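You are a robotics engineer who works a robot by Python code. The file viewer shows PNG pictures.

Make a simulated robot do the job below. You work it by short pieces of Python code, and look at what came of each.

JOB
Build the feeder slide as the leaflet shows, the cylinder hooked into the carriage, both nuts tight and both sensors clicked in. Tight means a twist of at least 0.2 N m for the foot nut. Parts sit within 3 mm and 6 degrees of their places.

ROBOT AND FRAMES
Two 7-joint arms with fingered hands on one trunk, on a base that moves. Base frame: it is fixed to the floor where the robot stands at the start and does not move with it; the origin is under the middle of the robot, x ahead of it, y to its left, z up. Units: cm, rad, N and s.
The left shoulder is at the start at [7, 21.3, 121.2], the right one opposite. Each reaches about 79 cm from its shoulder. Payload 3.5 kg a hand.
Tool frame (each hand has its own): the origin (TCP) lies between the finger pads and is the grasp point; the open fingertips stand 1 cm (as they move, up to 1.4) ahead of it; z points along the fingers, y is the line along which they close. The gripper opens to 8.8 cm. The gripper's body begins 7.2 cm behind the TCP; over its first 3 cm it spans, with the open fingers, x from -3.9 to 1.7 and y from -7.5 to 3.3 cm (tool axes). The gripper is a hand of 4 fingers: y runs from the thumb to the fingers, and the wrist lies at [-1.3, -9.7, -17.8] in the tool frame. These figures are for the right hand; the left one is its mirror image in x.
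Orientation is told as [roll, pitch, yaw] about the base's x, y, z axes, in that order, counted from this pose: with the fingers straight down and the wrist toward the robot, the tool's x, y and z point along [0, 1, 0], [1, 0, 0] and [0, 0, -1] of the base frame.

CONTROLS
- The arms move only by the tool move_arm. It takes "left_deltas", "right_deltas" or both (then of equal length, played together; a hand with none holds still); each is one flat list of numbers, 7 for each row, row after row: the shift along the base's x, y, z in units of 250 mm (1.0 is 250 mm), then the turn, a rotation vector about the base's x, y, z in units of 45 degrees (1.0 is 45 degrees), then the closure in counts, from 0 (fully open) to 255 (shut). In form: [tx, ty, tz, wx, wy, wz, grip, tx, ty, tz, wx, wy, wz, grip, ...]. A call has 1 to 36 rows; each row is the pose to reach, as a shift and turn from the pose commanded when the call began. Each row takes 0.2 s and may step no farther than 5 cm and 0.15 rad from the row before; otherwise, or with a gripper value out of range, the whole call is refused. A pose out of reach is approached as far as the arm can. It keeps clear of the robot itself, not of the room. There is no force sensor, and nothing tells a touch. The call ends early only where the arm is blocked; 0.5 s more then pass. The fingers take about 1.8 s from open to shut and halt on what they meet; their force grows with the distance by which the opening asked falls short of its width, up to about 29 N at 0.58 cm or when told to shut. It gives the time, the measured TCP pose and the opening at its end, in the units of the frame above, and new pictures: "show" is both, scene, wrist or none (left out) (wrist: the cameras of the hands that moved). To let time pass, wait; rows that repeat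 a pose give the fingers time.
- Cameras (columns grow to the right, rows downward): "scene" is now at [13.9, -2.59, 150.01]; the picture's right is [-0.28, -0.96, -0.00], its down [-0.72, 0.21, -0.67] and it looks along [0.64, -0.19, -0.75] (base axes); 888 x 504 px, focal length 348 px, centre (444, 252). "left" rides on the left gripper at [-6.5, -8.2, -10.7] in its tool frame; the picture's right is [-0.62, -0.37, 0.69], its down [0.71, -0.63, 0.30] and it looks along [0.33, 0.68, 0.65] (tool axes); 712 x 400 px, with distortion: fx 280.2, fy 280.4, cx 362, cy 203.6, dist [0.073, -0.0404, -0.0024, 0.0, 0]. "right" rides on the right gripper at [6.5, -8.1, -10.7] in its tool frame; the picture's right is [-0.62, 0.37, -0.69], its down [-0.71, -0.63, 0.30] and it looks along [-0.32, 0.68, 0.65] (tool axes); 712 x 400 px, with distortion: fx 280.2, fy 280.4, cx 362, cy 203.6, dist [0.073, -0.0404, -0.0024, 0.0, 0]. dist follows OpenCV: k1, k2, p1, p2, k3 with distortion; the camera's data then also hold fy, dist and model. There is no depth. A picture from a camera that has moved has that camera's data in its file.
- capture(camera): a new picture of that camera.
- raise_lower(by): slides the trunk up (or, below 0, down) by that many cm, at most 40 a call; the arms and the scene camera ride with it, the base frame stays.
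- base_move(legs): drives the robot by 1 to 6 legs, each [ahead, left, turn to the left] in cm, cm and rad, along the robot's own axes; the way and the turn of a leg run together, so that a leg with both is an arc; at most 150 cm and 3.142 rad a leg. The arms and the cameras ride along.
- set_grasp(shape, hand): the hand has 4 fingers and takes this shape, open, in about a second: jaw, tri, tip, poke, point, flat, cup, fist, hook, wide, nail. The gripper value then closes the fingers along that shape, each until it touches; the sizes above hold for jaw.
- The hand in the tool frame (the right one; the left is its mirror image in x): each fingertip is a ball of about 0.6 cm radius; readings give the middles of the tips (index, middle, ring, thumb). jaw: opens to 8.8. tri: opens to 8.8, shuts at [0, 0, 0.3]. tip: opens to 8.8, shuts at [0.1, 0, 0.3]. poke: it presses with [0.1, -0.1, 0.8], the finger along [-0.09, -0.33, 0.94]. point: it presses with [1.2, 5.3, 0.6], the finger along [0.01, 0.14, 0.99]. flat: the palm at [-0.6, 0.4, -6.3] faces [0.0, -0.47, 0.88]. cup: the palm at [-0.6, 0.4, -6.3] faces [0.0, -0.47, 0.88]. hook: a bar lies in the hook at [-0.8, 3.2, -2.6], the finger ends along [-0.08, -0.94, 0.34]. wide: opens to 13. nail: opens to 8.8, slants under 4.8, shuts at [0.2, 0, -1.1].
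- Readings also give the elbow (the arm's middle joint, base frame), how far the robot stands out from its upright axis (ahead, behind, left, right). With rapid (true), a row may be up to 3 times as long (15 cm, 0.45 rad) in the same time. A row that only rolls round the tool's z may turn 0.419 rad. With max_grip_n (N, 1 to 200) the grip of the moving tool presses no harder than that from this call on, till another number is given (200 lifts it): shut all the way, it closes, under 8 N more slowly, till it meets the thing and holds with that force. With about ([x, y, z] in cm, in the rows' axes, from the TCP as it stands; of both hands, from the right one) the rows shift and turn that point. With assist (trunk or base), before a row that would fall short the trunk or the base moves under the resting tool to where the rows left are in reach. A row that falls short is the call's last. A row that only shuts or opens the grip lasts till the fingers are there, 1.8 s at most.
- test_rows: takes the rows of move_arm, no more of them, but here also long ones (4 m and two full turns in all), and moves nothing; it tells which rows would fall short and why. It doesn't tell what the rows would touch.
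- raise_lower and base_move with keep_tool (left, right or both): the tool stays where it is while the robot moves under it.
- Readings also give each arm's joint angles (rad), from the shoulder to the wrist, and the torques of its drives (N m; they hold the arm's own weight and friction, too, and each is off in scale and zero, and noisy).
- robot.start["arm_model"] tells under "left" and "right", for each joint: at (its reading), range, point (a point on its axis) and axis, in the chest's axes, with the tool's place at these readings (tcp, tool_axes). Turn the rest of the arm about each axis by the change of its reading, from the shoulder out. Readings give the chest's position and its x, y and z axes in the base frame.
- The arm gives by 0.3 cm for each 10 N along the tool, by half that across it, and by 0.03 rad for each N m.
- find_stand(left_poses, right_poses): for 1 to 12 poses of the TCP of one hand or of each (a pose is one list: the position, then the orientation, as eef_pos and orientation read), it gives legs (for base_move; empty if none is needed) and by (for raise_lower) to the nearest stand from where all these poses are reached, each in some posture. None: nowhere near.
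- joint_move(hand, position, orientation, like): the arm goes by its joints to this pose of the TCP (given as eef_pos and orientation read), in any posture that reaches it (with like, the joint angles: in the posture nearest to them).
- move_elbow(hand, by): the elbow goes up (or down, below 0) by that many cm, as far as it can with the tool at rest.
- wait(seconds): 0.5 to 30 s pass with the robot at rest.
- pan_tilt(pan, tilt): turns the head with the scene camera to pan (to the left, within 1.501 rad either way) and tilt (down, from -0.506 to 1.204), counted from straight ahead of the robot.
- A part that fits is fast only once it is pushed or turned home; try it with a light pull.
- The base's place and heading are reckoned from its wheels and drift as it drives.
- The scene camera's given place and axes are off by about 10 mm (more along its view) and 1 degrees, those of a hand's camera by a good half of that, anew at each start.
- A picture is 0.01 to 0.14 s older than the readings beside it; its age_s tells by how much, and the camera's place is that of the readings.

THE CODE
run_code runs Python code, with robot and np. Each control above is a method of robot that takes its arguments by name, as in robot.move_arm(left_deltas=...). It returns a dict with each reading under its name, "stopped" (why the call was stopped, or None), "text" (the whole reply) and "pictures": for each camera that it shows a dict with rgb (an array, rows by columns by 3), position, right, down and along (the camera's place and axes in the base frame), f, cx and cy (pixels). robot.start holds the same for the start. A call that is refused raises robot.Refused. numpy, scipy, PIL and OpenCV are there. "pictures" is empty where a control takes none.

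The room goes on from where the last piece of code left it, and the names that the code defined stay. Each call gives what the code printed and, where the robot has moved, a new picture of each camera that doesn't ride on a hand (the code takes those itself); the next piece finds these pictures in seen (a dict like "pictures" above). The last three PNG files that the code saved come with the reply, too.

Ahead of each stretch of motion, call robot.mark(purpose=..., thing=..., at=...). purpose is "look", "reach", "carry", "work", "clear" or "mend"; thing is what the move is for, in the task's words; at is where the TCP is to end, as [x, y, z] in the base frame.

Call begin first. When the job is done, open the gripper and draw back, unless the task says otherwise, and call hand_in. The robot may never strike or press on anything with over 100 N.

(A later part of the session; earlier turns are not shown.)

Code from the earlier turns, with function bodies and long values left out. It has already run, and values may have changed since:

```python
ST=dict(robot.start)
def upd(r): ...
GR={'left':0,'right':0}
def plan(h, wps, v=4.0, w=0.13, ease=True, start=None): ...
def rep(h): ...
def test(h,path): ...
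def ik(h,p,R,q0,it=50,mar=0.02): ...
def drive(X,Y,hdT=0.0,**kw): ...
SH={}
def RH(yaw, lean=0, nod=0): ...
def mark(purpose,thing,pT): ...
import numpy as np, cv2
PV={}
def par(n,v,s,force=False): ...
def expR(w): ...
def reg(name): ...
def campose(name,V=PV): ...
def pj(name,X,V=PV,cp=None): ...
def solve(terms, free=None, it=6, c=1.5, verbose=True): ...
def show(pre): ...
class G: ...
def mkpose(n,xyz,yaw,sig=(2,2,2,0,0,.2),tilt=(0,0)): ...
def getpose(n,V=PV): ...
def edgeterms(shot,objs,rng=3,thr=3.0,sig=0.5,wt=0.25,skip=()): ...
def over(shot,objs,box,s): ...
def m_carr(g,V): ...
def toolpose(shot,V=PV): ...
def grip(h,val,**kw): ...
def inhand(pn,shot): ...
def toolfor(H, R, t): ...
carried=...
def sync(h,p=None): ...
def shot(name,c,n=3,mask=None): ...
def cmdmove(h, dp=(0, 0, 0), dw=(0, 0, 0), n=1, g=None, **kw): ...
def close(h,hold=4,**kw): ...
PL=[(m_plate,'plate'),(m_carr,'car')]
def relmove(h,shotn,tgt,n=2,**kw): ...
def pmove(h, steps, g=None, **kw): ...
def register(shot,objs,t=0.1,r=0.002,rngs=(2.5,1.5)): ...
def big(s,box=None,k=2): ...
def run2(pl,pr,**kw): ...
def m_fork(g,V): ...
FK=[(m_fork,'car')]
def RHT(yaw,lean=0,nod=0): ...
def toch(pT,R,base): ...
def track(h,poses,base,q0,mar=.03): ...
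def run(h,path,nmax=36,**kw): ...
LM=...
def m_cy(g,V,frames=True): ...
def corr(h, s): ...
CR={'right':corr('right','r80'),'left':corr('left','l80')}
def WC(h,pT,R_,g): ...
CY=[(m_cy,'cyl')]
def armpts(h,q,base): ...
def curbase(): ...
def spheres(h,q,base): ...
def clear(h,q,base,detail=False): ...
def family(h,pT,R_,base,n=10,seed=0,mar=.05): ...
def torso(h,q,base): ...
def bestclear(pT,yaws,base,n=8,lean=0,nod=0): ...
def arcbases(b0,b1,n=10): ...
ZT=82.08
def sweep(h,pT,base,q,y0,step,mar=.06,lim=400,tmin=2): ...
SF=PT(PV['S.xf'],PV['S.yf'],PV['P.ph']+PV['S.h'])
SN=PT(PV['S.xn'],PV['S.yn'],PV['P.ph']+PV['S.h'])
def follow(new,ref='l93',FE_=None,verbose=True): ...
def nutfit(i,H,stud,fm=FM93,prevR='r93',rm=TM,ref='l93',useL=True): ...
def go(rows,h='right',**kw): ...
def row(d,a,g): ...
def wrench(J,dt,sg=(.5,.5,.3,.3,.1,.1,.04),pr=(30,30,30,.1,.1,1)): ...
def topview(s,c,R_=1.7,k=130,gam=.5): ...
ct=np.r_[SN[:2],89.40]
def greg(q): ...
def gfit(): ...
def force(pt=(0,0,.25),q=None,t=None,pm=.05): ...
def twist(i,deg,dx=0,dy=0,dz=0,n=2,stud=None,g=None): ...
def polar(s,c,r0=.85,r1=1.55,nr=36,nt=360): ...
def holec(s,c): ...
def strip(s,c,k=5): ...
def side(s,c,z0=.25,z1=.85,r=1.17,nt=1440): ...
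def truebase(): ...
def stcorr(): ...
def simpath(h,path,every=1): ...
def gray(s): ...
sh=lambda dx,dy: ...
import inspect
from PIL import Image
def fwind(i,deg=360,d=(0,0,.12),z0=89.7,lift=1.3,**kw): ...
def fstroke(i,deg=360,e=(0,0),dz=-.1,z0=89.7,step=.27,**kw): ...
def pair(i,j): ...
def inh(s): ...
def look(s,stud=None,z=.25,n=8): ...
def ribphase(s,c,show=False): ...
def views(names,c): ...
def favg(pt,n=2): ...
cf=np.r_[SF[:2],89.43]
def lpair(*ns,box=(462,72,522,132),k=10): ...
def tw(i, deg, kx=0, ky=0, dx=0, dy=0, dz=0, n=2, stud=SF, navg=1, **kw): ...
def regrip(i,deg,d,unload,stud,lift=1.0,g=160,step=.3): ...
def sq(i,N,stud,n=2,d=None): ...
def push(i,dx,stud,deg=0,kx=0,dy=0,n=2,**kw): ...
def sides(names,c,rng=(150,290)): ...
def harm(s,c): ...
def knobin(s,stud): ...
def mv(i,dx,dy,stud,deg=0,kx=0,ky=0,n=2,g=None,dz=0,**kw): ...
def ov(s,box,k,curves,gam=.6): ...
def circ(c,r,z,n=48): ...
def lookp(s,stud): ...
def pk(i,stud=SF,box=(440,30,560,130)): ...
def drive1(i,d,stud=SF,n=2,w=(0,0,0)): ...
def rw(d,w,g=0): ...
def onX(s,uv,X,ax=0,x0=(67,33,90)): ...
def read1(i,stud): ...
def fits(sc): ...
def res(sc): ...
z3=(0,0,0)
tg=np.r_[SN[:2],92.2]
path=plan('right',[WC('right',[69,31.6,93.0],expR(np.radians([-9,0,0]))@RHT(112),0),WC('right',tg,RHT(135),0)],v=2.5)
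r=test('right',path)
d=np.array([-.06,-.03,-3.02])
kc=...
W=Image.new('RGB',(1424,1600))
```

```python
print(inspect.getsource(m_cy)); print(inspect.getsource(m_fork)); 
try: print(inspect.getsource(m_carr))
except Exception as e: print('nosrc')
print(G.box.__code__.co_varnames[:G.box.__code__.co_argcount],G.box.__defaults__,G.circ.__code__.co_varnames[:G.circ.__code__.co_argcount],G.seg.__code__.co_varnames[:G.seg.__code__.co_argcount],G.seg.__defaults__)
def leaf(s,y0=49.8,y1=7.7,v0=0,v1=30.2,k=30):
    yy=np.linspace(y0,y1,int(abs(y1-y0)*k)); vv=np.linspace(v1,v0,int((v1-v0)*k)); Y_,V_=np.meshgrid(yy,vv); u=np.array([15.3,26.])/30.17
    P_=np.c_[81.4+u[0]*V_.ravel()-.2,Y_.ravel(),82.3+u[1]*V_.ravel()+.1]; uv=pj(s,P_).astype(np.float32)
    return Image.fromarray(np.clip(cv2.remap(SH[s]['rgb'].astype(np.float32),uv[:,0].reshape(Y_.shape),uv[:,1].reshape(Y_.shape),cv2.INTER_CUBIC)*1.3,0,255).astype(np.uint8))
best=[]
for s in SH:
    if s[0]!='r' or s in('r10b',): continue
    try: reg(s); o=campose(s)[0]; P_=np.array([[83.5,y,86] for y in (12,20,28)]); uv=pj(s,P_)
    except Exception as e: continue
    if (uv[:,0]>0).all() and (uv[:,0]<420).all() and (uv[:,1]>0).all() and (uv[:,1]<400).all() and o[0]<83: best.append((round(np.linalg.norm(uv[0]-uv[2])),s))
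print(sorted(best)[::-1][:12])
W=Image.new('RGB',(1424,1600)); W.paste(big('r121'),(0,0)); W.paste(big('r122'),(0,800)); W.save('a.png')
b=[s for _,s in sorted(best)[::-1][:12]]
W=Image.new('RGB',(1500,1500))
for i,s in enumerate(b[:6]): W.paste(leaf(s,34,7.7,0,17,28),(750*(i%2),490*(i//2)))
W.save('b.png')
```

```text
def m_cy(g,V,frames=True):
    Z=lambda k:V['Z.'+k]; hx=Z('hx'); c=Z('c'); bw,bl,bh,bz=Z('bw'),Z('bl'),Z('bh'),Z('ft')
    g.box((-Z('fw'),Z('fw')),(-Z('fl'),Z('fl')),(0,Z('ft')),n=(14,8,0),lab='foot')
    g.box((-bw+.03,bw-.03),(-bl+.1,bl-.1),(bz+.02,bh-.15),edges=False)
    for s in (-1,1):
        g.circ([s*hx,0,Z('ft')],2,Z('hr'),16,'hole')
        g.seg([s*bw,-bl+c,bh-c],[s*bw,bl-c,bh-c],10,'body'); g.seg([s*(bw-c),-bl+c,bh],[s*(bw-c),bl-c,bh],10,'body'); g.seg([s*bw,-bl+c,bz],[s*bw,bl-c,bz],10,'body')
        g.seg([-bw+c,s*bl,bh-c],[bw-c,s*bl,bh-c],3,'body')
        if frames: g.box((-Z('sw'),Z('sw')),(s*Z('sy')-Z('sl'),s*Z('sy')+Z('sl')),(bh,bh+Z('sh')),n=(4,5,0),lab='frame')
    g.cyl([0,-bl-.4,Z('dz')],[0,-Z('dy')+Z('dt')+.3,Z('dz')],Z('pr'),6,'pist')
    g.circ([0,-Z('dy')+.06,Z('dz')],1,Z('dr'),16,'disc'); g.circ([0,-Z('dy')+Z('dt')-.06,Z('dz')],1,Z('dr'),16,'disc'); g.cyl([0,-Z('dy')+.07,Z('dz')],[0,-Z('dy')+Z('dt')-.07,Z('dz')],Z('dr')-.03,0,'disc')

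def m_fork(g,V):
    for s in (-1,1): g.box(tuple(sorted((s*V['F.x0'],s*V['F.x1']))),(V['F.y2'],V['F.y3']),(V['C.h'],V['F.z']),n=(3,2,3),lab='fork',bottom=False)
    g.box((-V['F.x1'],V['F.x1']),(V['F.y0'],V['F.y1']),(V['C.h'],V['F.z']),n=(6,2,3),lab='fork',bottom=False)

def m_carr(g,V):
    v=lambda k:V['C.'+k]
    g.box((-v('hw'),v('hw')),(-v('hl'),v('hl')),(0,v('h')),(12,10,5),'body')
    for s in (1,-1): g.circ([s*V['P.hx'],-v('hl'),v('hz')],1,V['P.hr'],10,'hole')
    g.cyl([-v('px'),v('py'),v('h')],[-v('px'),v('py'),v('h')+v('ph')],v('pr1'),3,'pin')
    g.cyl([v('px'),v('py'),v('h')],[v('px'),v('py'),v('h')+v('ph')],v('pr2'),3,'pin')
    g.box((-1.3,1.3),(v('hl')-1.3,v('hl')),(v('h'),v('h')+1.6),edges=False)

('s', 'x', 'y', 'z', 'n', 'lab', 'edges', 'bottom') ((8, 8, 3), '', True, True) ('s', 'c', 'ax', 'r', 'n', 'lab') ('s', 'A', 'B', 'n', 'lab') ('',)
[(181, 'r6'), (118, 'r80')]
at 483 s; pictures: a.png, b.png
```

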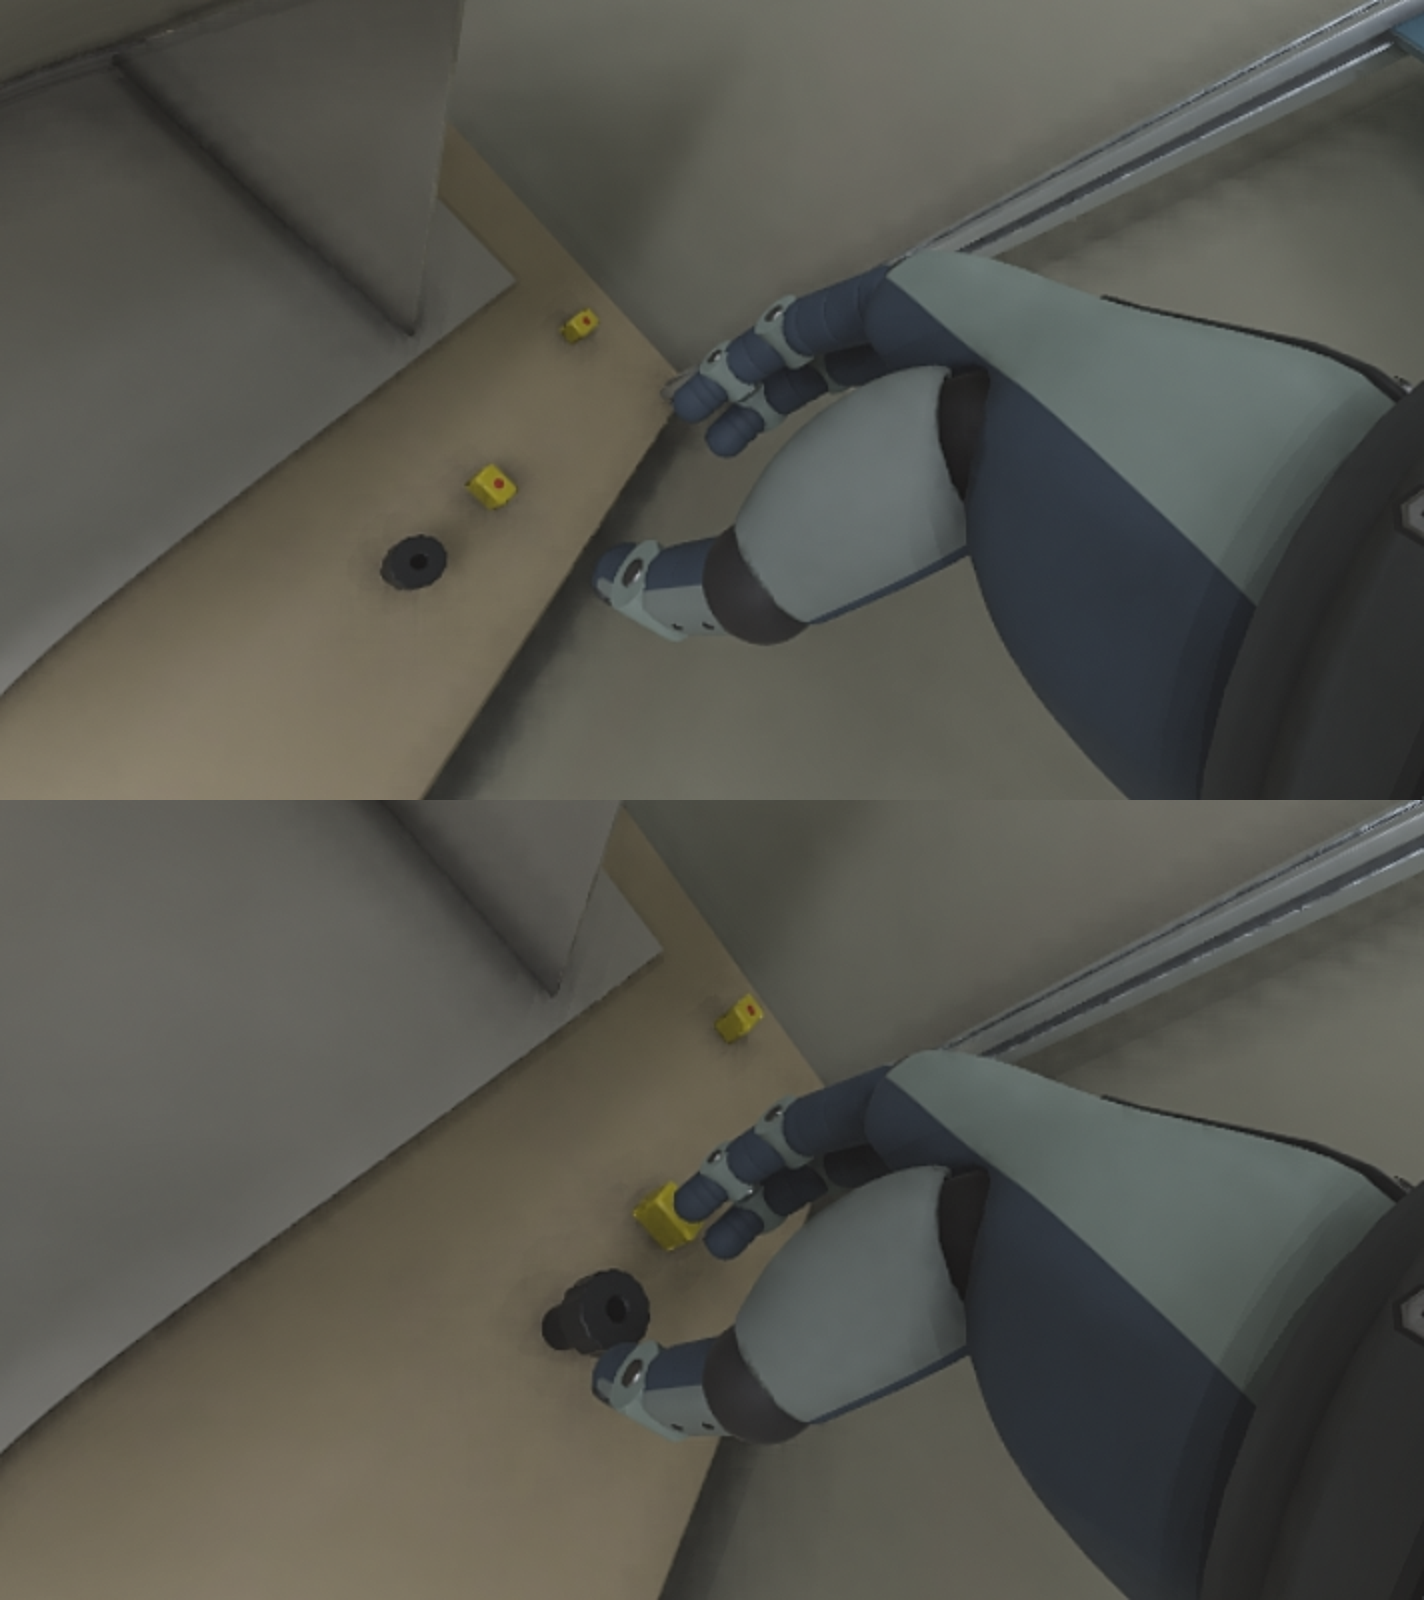

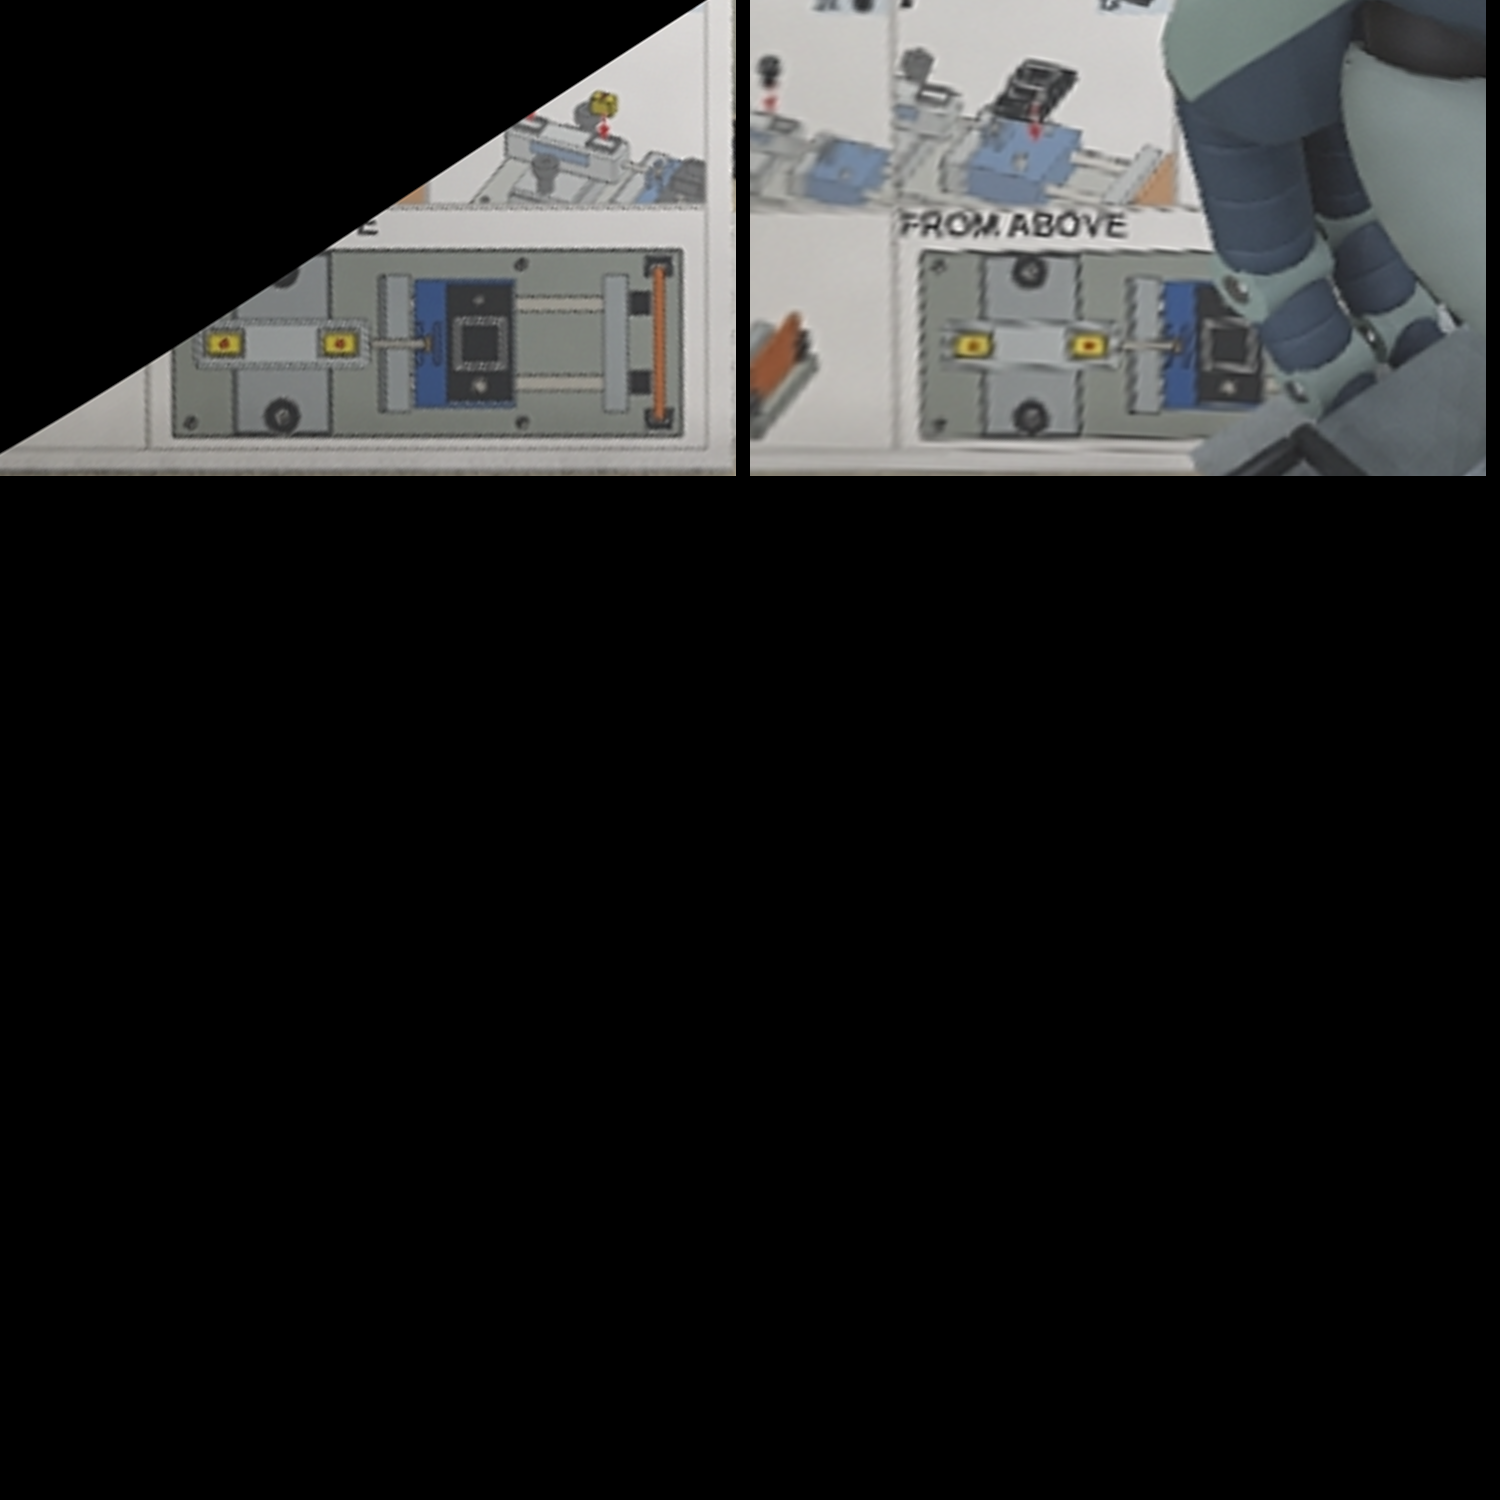

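```python
for k,v,s in (('hw',3.7,.3),('hl',2.3,.3),('t',.6,.2),('bw',1.6,.2),('bl',1.6,.2),('h',1.8,.3),('iw',1.25,.2),('px',2.77,.1),('r1',.5,.1),('r2',.35,.1)): par('E.'+k,v,s,force=True)
def m_nest(g,V):
    E=lambda k:V['E.'+k]
    g.box((-E('hw'),E('hw')),(-E('hl'),E('hl')),(0,E('t')),n=(14,10,2),lab='plate')
    g.box((-E('bw'),E('bw')),(-E('bl'),E('bl')),(E('t'),E('h')),n=(6,6,3),lab='boss',bottom=False)
    w=E('iw'); wl=w+E('bl')-E('bw'); h=E('h')
    for s in (-1,1): g.seg([s*w,-wl,h],[s*w,wl,h],5,'in'); g.seg([-w,s*wl,h],[w,s*wl,h],5,'in')
    g.circ([-E('px'),0,E('t')],2,E('r1'),12,'h1'); g.circ([E('px'),0,E('t')],2,E('r2'),10,'h2')
mkpose('nest0',[108.9,9,ZT],np.radians(-51),(2,2,.01,0,0,.2)); NE=[(m_nest,'nest0')]
for s in ('r87','r88','r91'): reg(s); print(s,pj(s,[108.9,9,ZT+1]))
def ovs(items,name='a.png'):
    ims=[over(s,o,b,k) for s,o,b,k in items]; W=Image.new('RGB',(sum(i.width for i in ims),max(i.height for i in ims))); x=0
    for i in ims: W.paste(i,(x,0)); x+=i.width
    W.save(name)
def bx(s,p,w=45,h=None): u,v=pj(s,p)[0]; h=w if h is None else h; return (int(u-w),int(v-h),int(u+w),int(v+h))
ovs([(s,NE,bx(s,[108.9,9,ZT+1],42,55),7) for s in ('r87','r88','r91')])
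```

```text
r87 [[268.74393714 146.42964701]]
r88 [[341.60391381  90.26984028]]
r91 [[358.11301699 189.4759507 ]]
at 483 s; pictures: a.png
```

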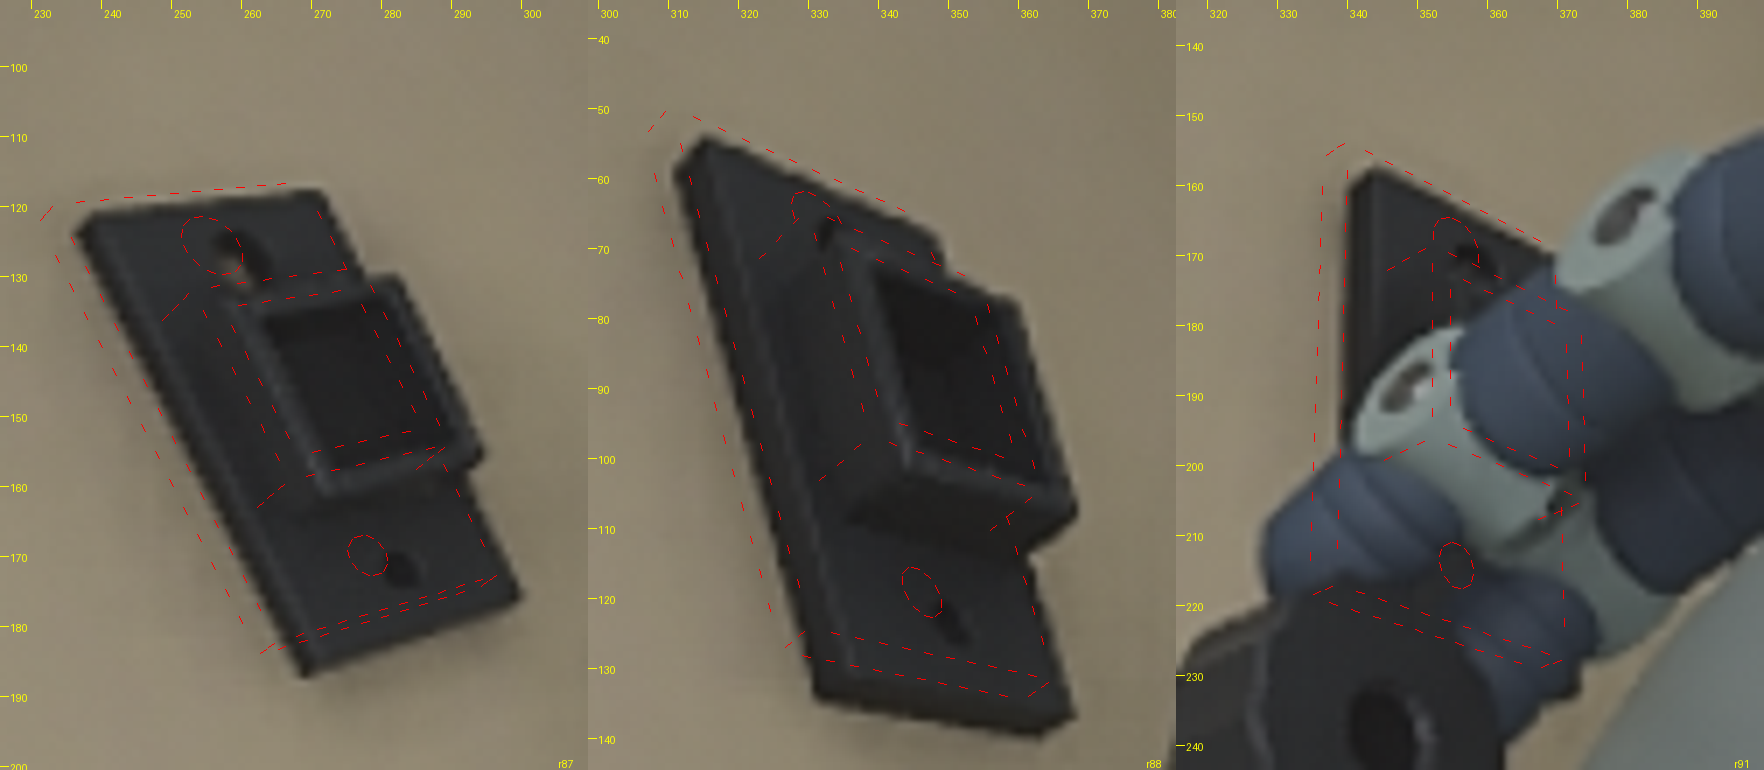

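```python
print([k for k in PV if k.startswith('nest0')])
PV['nest0.x']+=.55; PV['nest0.y']-=.25
fr=lambda k:k.startswith('nest0.') or k.startswith('E.')
for rg in (4,3,2,1.5,1.5): solve(edgeterms('r87',NE,rg,thr=1.5)+edgeterms('r88',NE,rg,thr=1.5),free=fr,it=2,verbose=False)
show('E.'); show('nest0'); show('C.'); show('Z.')
ovs([(s,NE,bx(s,[109.3,8.7,ZT+1],42,55),7) for s in ('r87','r88','r91')])
```

```text
['nest0.x', 'nest0.y', 'nest0.z', 'nest0.rx', 'nest0.ry', 'nest0.a']
E.hw=3.92(0.02) E.hl=2.24(0.03) E.t=0.58(0.03) E.bw=1.68(0.02) E.bl=1.68(0.03) E.h=1.98(0.03) E.iw=1.30(0.03) E.px=2.78(0.04) E.r1=0.5062(0.0429) E.r2=0.3110(0.0351)
nest0.x=109.44(0.02) nest0.y=8.95(0.03) nest0.z=82.08(0.01) nest0.rx=0.0000(0.0000) nest0.ry=0.0000(0.0000) nest0.a=-0.8862(0.0063)
C.hw=4.16(0.01) C.hl=3.27(0.01) C.h=3.15(0.02) C.hz=1.62(0.03) C.px=2.77(0.02) C.py=-0.98(0.02) C.pr1=0.45(0.01) C.pr2=0.29(0.02) C.ph=1.00(0.40)
Z.fw=5.77(0.01) Z.fl=2.97(0.01) Z.ft=0.55(0.02) Z.hr=0.37(0.01) Z.bw=1.58(0.01) Z.bl=5.42(0.02) Z.bz=0.45(0.30) Z.bh=3.82(0.02) Z.c=0.29(0.01) Z.dy=9.79(0.02) Z.dt=0.42(0.01) Z.dr=0.58(0.01) Z.dz=2.16(0.03) Z.pr=0.27(0.01) Z.sy=3.80(0.01) Z.sl=1.43(0.01) Z.sw=1.03(0.01) Z.sh=0.37(0.01) Z.st=0.30(0.00) Z.hx=4.79(0.01)
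at 483 s; pictures: a.png
```

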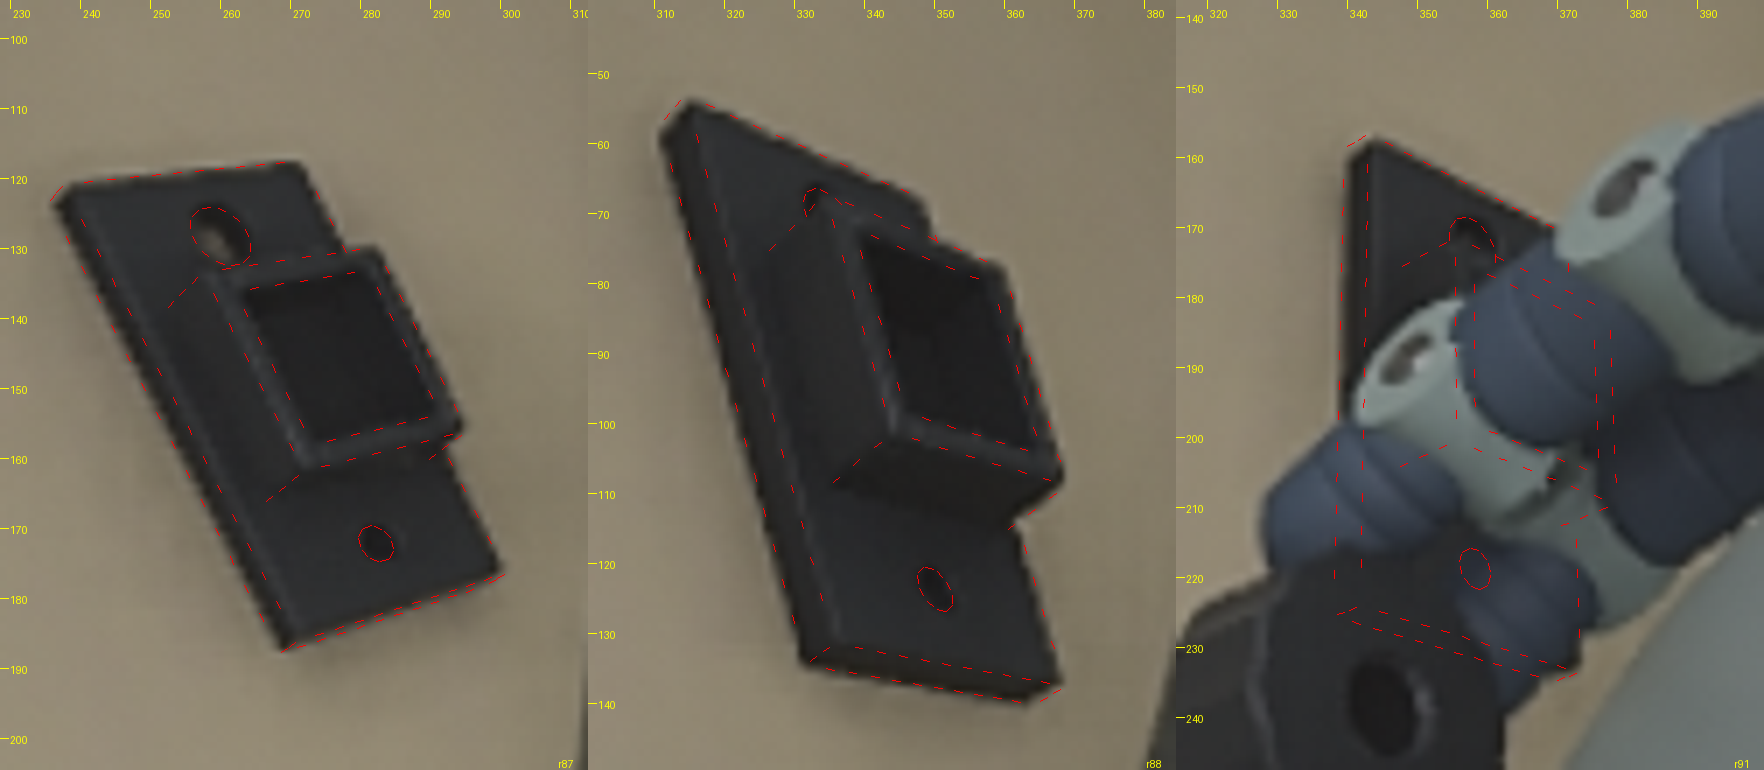

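```python
show('F.'); print(getpose('car'))
b=truebase(); print(b); pN=np.array([109.44,8.95,ZT+1.85])
for y in (-51,39,129):
    print(y,bestclear(pN,[y],b,n=25))
for y in (0,90,180): 
    pT=getpose('car')[1]+[0,-.98,3.15+1.85]; f=family('right',pT,RHT(y),b,n=15); print(y,len(f),max([round(torso('right',q,b),1) for q in f] or [None]))
for s in ('r129','r137','r135','r136'): register(s,PL+CY+FK,.15,.003)
c_=getpose('car')[1]+[0,-.98,3.6]
ovs([(s,PL+FK,bx(s,c_,70,70),6) for s in ('r129','r137')])
```

```text
F.x0=0.50(0.00) F.x1=1.42(0.00) F.y0=1.70(0.00) F.y1=2.03(0.00) F.y2=2.90(0.00) F.y3=3.28(0.00) F.z=4.88(0.00)
(array([[ 0.9999877 ,  0.00128346,  0.00479041],
       [-0.0012759 ,  0.99999793, -0.00158201],
       [-0.00479243,  0.00157588,  0.99998727]]), array([68.00114031, 19.44189919, 83.64633181]))
(np.float64(44.476974055219294), np.float64(5.514269382552657), np.float64(1.0394059959507362), np.float64(3.6084938690621002))
-51 (np.float64(1.2), -51, array([1.4 , 1.08, 1.14, 1.37, 1.42, 0.46, 0.78]), array([1.2, 2.6]))
39 (np.float64(0.9), 39, array([ 2.38,  1.99,  0.43,  1.69,  0.54,  0.38, -1.64]), array([5.1, 0.9]))
129 (np.float64(-4.0), 129, array([ 1.54,  1.19,  0.32,  0.92, -0.34, -1.09, -2.06]), array([ 7., -4.]))
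0 0 None
90 0 None
180 13 7.6
r129 shift [-1.5  0.5] [-0.07 -0.    0.03] [-0.0022  0.0003 -0.0007]
r137 shift [-2.  1.] [0.01 0.05 0.14] [-0.0012  0.0004 -0.0004]
r135 shift [-2.5  0. ] [-0.11  0.02  0.09] [-0.003   0.0011 -0.0014]
r136 shift [-0.5  0.5] [-0.   -0.02  0.  ] [-0.0022  0.0009 -0.001 ]
at 483 s; pictures: a.png
```

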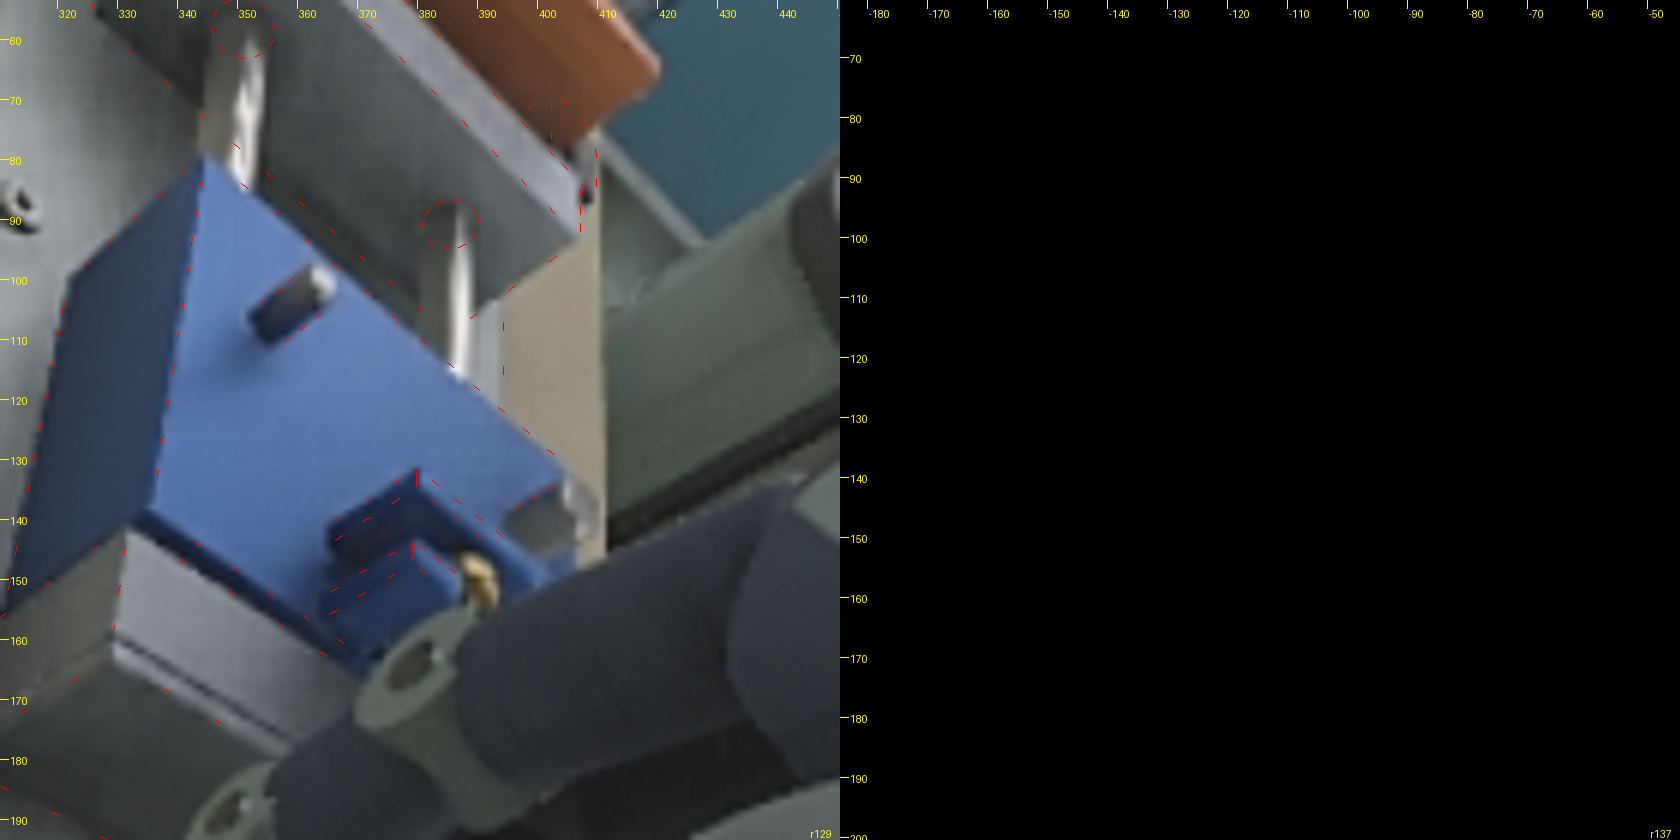

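```python
import inspect
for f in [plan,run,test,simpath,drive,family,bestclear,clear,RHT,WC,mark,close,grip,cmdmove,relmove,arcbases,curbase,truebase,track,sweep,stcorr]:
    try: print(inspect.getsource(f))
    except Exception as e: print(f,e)
```

```text
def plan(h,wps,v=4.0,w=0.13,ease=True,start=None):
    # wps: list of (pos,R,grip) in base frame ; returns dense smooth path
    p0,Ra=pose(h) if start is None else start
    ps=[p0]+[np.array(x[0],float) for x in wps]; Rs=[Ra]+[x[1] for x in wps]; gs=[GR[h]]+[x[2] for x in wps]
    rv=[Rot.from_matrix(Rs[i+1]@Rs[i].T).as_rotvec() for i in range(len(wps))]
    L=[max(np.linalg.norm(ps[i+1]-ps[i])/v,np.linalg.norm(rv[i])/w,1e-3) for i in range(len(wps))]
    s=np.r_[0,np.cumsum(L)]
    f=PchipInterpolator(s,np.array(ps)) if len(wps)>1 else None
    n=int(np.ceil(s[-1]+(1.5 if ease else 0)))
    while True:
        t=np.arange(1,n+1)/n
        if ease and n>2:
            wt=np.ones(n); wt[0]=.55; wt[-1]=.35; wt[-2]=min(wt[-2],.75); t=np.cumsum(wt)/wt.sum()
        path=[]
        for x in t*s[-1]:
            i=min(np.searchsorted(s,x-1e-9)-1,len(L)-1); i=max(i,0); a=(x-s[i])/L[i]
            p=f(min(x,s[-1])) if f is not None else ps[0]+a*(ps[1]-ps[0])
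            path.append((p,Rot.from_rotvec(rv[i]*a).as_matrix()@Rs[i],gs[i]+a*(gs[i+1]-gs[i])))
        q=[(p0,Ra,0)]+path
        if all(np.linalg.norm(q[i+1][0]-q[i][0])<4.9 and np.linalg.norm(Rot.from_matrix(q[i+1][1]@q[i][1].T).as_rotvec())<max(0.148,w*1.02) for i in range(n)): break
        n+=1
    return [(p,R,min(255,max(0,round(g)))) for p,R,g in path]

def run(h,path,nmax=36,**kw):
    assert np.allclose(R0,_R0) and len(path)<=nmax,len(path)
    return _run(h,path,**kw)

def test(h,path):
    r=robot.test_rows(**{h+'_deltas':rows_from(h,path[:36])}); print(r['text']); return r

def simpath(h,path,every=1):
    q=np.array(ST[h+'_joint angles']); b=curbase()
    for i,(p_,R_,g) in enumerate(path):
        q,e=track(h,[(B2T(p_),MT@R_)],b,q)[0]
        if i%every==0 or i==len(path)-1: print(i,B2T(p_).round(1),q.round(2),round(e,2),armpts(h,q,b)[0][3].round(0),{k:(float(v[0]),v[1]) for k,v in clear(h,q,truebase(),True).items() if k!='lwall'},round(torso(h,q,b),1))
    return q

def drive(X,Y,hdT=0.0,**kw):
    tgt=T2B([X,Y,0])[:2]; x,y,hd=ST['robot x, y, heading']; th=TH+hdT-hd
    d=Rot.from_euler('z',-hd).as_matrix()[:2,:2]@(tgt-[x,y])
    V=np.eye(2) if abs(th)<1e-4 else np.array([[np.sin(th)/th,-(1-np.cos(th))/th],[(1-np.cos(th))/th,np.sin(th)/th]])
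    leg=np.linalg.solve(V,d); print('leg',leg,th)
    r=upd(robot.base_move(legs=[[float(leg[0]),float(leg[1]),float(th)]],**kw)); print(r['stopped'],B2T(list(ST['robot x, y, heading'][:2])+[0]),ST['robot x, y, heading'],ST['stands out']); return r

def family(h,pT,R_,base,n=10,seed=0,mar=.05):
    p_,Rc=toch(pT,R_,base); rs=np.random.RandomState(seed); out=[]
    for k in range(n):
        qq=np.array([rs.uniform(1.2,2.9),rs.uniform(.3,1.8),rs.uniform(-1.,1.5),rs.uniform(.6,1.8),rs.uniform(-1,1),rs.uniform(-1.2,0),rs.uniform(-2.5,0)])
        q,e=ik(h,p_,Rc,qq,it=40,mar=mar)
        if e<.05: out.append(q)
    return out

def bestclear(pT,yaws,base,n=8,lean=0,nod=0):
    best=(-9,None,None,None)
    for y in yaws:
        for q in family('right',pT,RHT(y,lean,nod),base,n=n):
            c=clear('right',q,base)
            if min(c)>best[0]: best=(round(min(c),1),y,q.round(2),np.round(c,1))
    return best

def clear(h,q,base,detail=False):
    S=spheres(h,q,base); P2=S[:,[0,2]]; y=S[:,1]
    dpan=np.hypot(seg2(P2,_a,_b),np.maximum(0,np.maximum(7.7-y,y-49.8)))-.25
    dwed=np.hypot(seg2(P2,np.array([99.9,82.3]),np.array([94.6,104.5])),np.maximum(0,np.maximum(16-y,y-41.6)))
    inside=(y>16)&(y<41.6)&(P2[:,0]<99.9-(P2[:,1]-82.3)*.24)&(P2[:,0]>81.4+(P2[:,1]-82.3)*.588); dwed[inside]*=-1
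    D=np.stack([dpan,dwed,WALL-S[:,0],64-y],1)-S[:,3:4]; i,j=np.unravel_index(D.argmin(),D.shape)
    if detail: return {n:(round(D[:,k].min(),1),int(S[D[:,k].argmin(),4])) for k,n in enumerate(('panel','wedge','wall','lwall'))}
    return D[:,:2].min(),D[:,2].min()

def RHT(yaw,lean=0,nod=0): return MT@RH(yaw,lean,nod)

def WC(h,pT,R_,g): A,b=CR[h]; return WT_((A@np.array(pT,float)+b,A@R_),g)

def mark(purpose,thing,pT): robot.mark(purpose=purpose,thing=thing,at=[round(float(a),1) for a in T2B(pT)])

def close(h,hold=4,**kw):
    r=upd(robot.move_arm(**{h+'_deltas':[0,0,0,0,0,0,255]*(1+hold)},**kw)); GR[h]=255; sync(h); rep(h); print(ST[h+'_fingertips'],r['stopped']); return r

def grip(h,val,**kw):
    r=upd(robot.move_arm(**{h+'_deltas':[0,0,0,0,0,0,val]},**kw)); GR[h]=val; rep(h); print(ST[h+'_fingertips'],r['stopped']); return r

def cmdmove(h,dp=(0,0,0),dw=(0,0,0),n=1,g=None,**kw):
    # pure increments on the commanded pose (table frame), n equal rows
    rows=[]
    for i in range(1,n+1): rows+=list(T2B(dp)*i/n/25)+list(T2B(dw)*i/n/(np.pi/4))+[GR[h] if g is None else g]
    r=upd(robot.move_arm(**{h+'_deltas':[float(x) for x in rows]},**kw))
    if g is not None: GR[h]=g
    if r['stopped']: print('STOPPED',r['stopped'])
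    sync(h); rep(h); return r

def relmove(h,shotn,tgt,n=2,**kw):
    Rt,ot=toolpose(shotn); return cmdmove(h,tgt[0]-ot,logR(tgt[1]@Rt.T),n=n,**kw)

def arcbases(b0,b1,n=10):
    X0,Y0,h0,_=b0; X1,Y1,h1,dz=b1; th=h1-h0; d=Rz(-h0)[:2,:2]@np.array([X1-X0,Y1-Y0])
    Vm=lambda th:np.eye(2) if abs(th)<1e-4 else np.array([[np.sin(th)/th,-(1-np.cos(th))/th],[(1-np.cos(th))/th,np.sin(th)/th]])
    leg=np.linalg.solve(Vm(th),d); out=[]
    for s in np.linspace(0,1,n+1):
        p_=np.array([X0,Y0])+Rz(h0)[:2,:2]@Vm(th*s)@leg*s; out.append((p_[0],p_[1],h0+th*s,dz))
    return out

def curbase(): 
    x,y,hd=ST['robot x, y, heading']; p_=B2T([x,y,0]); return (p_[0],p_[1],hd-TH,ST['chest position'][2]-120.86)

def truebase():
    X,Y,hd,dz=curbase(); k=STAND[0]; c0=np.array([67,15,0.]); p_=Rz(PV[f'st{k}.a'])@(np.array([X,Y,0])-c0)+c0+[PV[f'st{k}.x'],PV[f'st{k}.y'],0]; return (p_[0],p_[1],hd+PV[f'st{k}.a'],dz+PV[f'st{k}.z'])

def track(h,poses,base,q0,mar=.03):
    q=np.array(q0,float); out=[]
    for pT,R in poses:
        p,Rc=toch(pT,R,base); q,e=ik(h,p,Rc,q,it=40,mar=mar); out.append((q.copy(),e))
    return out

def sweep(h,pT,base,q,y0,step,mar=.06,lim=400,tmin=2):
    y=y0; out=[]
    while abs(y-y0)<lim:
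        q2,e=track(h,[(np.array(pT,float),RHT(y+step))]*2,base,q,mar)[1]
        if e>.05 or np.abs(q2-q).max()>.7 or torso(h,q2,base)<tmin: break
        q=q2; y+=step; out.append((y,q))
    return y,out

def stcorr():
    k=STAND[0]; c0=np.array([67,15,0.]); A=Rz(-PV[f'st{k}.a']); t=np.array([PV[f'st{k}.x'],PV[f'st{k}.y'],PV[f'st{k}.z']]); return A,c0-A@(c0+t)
at 483 s; pictures: none, as the robot has not moved
```

```python
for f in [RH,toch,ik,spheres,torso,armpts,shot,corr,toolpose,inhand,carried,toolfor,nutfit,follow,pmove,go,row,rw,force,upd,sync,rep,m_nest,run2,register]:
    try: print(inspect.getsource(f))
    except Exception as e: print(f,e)
show([k for k in PV if k.startswith('E.') or k.startswith('nest0')]) if True else None
print(list(SH.keys())[-40:])
```

```text
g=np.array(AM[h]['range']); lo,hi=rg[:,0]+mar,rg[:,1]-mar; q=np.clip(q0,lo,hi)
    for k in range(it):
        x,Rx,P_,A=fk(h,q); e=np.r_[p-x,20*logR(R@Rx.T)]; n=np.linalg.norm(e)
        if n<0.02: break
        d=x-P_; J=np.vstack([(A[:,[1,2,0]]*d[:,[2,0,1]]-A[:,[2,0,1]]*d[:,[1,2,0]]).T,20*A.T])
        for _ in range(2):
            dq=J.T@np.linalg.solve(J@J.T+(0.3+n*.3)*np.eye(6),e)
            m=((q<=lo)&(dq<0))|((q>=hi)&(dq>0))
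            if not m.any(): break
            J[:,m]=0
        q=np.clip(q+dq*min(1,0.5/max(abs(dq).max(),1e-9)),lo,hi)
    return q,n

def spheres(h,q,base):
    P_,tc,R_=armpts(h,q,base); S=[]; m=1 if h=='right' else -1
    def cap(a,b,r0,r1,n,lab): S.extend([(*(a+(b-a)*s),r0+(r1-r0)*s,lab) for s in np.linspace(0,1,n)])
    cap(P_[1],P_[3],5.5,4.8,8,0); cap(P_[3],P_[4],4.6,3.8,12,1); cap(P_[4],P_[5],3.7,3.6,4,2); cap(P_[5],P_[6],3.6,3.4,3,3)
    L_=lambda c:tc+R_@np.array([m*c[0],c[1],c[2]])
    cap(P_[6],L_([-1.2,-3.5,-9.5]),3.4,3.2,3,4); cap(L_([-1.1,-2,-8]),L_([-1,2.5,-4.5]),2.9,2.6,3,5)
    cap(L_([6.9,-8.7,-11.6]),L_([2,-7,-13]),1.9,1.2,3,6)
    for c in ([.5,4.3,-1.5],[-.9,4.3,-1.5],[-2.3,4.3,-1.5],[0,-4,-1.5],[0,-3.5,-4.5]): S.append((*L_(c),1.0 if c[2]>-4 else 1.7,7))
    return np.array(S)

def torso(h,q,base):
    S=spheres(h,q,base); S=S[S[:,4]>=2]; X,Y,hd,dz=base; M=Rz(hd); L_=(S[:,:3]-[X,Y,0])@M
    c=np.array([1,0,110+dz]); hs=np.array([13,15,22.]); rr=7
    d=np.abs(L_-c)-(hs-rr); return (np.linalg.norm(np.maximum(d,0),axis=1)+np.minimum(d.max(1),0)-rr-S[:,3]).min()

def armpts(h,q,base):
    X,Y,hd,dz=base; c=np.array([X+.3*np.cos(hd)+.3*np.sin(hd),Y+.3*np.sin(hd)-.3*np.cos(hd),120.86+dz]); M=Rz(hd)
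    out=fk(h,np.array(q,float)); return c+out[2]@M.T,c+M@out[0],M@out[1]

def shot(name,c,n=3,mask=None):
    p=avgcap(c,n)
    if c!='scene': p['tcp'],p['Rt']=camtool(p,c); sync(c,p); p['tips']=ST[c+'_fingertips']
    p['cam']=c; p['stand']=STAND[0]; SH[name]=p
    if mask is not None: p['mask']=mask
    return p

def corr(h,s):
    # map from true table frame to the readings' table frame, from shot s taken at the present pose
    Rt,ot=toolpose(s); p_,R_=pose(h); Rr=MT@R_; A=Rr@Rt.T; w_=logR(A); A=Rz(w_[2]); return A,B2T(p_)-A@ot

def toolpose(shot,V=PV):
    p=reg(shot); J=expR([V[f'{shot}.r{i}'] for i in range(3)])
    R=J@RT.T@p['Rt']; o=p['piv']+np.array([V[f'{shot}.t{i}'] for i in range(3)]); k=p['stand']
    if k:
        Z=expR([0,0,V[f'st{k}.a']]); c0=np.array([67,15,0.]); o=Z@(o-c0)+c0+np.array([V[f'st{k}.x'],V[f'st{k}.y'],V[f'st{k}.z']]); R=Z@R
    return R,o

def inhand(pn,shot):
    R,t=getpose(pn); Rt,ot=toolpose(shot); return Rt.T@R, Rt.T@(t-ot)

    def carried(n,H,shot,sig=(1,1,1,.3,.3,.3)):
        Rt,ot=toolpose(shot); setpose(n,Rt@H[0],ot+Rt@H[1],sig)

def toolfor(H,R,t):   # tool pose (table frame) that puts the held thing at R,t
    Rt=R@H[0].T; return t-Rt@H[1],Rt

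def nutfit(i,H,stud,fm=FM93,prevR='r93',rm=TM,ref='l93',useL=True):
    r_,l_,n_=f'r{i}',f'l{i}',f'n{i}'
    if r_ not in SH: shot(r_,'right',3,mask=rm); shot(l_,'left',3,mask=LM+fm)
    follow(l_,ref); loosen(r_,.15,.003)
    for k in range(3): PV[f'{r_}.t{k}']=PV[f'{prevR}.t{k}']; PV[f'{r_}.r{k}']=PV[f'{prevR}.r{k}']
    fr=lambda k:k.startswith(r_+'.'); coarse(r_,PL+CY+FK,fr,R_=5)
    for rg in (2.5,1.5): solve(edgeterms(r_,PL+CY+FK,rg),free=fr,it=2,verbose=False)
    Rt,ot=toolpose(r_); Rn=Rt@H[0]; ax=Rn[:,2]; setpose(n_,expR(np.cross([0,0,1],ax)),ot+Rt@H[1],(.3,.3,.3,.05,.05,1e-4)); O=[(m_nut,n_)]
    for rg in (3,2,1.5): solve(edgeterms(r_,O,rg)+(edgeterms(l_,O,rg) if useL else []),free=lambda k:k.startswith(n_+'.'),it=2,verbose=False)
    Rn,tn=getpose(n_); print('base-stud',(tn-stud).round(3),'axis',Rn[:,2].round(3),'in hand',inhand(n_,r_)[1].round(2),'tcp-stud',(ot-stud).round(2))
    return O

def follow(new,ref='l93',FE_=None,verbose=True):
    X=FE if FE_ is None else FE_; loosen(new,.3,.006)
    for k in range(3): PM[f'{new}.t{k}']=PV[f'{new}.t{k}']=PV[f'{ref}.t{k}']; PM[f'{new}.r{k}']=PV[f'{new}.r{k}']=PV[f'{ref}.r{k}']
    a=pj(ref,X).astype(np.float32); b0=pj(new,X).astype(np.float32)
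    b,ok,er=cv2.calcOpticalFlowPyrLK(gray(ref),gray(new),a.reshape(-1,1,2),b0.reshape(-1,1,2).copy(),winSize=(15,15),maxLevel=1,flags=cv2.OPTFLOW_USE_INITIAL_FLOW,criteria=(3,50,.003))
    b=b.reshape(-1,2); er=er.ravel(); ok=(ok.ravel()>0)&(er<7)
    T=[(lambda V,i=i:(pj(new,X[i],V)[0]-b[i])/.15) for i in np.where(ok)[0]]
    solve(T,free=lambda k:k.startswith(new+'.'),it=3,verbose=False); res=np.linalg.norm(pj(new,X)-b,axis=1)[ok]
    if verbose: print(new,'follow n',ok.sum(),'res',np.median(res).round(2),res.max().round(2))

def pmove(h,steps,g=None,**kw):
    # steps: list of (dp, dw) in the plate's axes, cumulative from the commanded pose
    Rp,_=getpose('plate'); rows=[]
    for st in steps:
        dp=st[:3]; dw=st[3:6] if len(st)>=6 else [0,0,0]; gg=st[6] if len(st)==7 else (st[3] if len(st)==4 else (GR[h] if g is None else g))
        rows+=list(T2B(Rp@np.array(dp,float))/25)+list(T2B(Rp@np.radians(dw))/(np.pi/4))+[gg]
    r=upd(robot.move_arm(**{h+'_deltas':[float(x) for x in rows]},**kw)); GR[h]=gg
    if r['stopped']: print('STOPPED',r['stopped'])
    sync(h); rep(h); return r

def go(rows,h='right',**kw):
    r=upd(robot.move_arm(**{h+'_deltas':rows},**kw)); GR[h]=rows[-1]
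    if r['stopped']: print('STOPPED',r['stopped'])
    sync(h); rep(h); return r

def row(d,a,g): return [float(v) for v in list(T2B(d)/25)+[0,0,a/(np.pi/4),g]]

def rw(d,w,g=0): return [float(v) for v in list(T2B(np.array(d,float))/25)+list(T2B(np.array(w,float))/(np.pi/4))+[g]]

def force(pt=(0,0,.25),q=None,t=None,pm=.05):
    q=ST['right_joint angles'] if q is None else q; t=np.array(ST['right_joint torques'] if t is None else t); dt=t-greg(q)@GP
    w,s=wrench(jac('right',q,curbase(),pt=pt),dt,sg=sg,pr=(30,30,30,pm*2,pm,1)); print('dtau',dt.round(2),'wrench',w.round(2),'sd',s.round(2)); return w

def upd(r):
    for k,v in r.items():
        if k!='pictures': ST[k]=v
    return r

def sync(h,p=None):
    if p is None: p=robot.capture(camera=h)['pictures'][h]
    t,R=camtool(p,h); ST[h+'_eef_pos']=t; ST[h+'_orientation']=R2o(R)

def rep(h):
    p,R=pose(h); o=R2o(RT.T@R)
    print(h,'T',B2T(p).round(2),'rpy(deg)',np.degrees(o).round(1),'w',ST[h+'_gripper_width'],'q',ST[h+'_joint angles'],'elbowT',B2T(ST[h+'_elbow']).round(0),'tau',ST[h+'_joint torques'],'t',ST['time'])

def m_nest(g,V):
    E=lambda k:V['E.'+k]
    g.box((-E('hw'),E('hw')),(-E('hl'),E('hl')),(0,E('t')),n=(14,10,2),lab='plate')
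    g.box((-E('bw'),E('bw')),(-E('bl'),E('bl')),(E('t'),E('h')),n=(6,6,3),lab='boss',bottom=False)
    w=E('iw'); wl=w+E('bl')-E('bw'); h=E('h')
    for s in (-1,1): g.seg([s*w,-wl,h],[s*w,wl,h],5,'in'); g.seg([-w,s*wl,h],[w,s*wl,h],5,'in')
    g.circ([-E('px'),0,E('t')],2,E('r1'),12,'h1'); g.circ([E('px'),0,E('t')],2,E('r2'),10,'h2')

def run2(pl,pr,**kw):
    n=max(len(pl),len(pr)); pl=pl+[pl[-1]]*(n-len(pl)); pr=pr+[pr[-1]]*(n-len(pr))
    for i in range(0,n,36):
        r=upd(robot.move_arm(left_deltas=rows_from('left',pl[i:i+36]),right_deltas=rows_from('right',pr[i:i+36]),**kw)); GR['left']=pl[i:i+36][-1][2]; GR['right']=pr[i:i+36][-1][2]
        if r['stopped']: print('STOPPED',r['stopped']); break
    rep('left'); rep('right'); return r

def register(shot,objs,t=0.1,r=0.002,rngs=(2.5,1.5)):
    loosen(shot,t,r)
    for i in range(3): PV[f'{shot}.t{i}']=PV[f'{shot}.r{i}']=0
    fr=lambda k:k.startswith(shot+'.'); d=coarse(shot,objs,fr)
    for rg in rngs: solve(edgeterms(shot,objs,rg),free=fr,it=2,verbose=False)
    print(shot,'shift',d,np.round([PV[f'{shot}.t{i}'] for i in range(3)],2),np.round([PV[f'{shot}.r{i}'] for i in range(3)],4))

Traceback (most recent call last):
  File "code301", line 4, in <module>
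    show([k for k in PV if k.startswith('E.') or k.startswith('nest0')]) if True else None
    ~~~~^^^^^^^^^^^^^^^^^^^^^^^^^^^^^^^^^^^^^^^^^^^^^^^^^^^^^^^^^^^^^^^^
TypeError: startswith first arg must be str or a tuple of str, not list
at 483 s; pictures: none, as the robot has not moved
```

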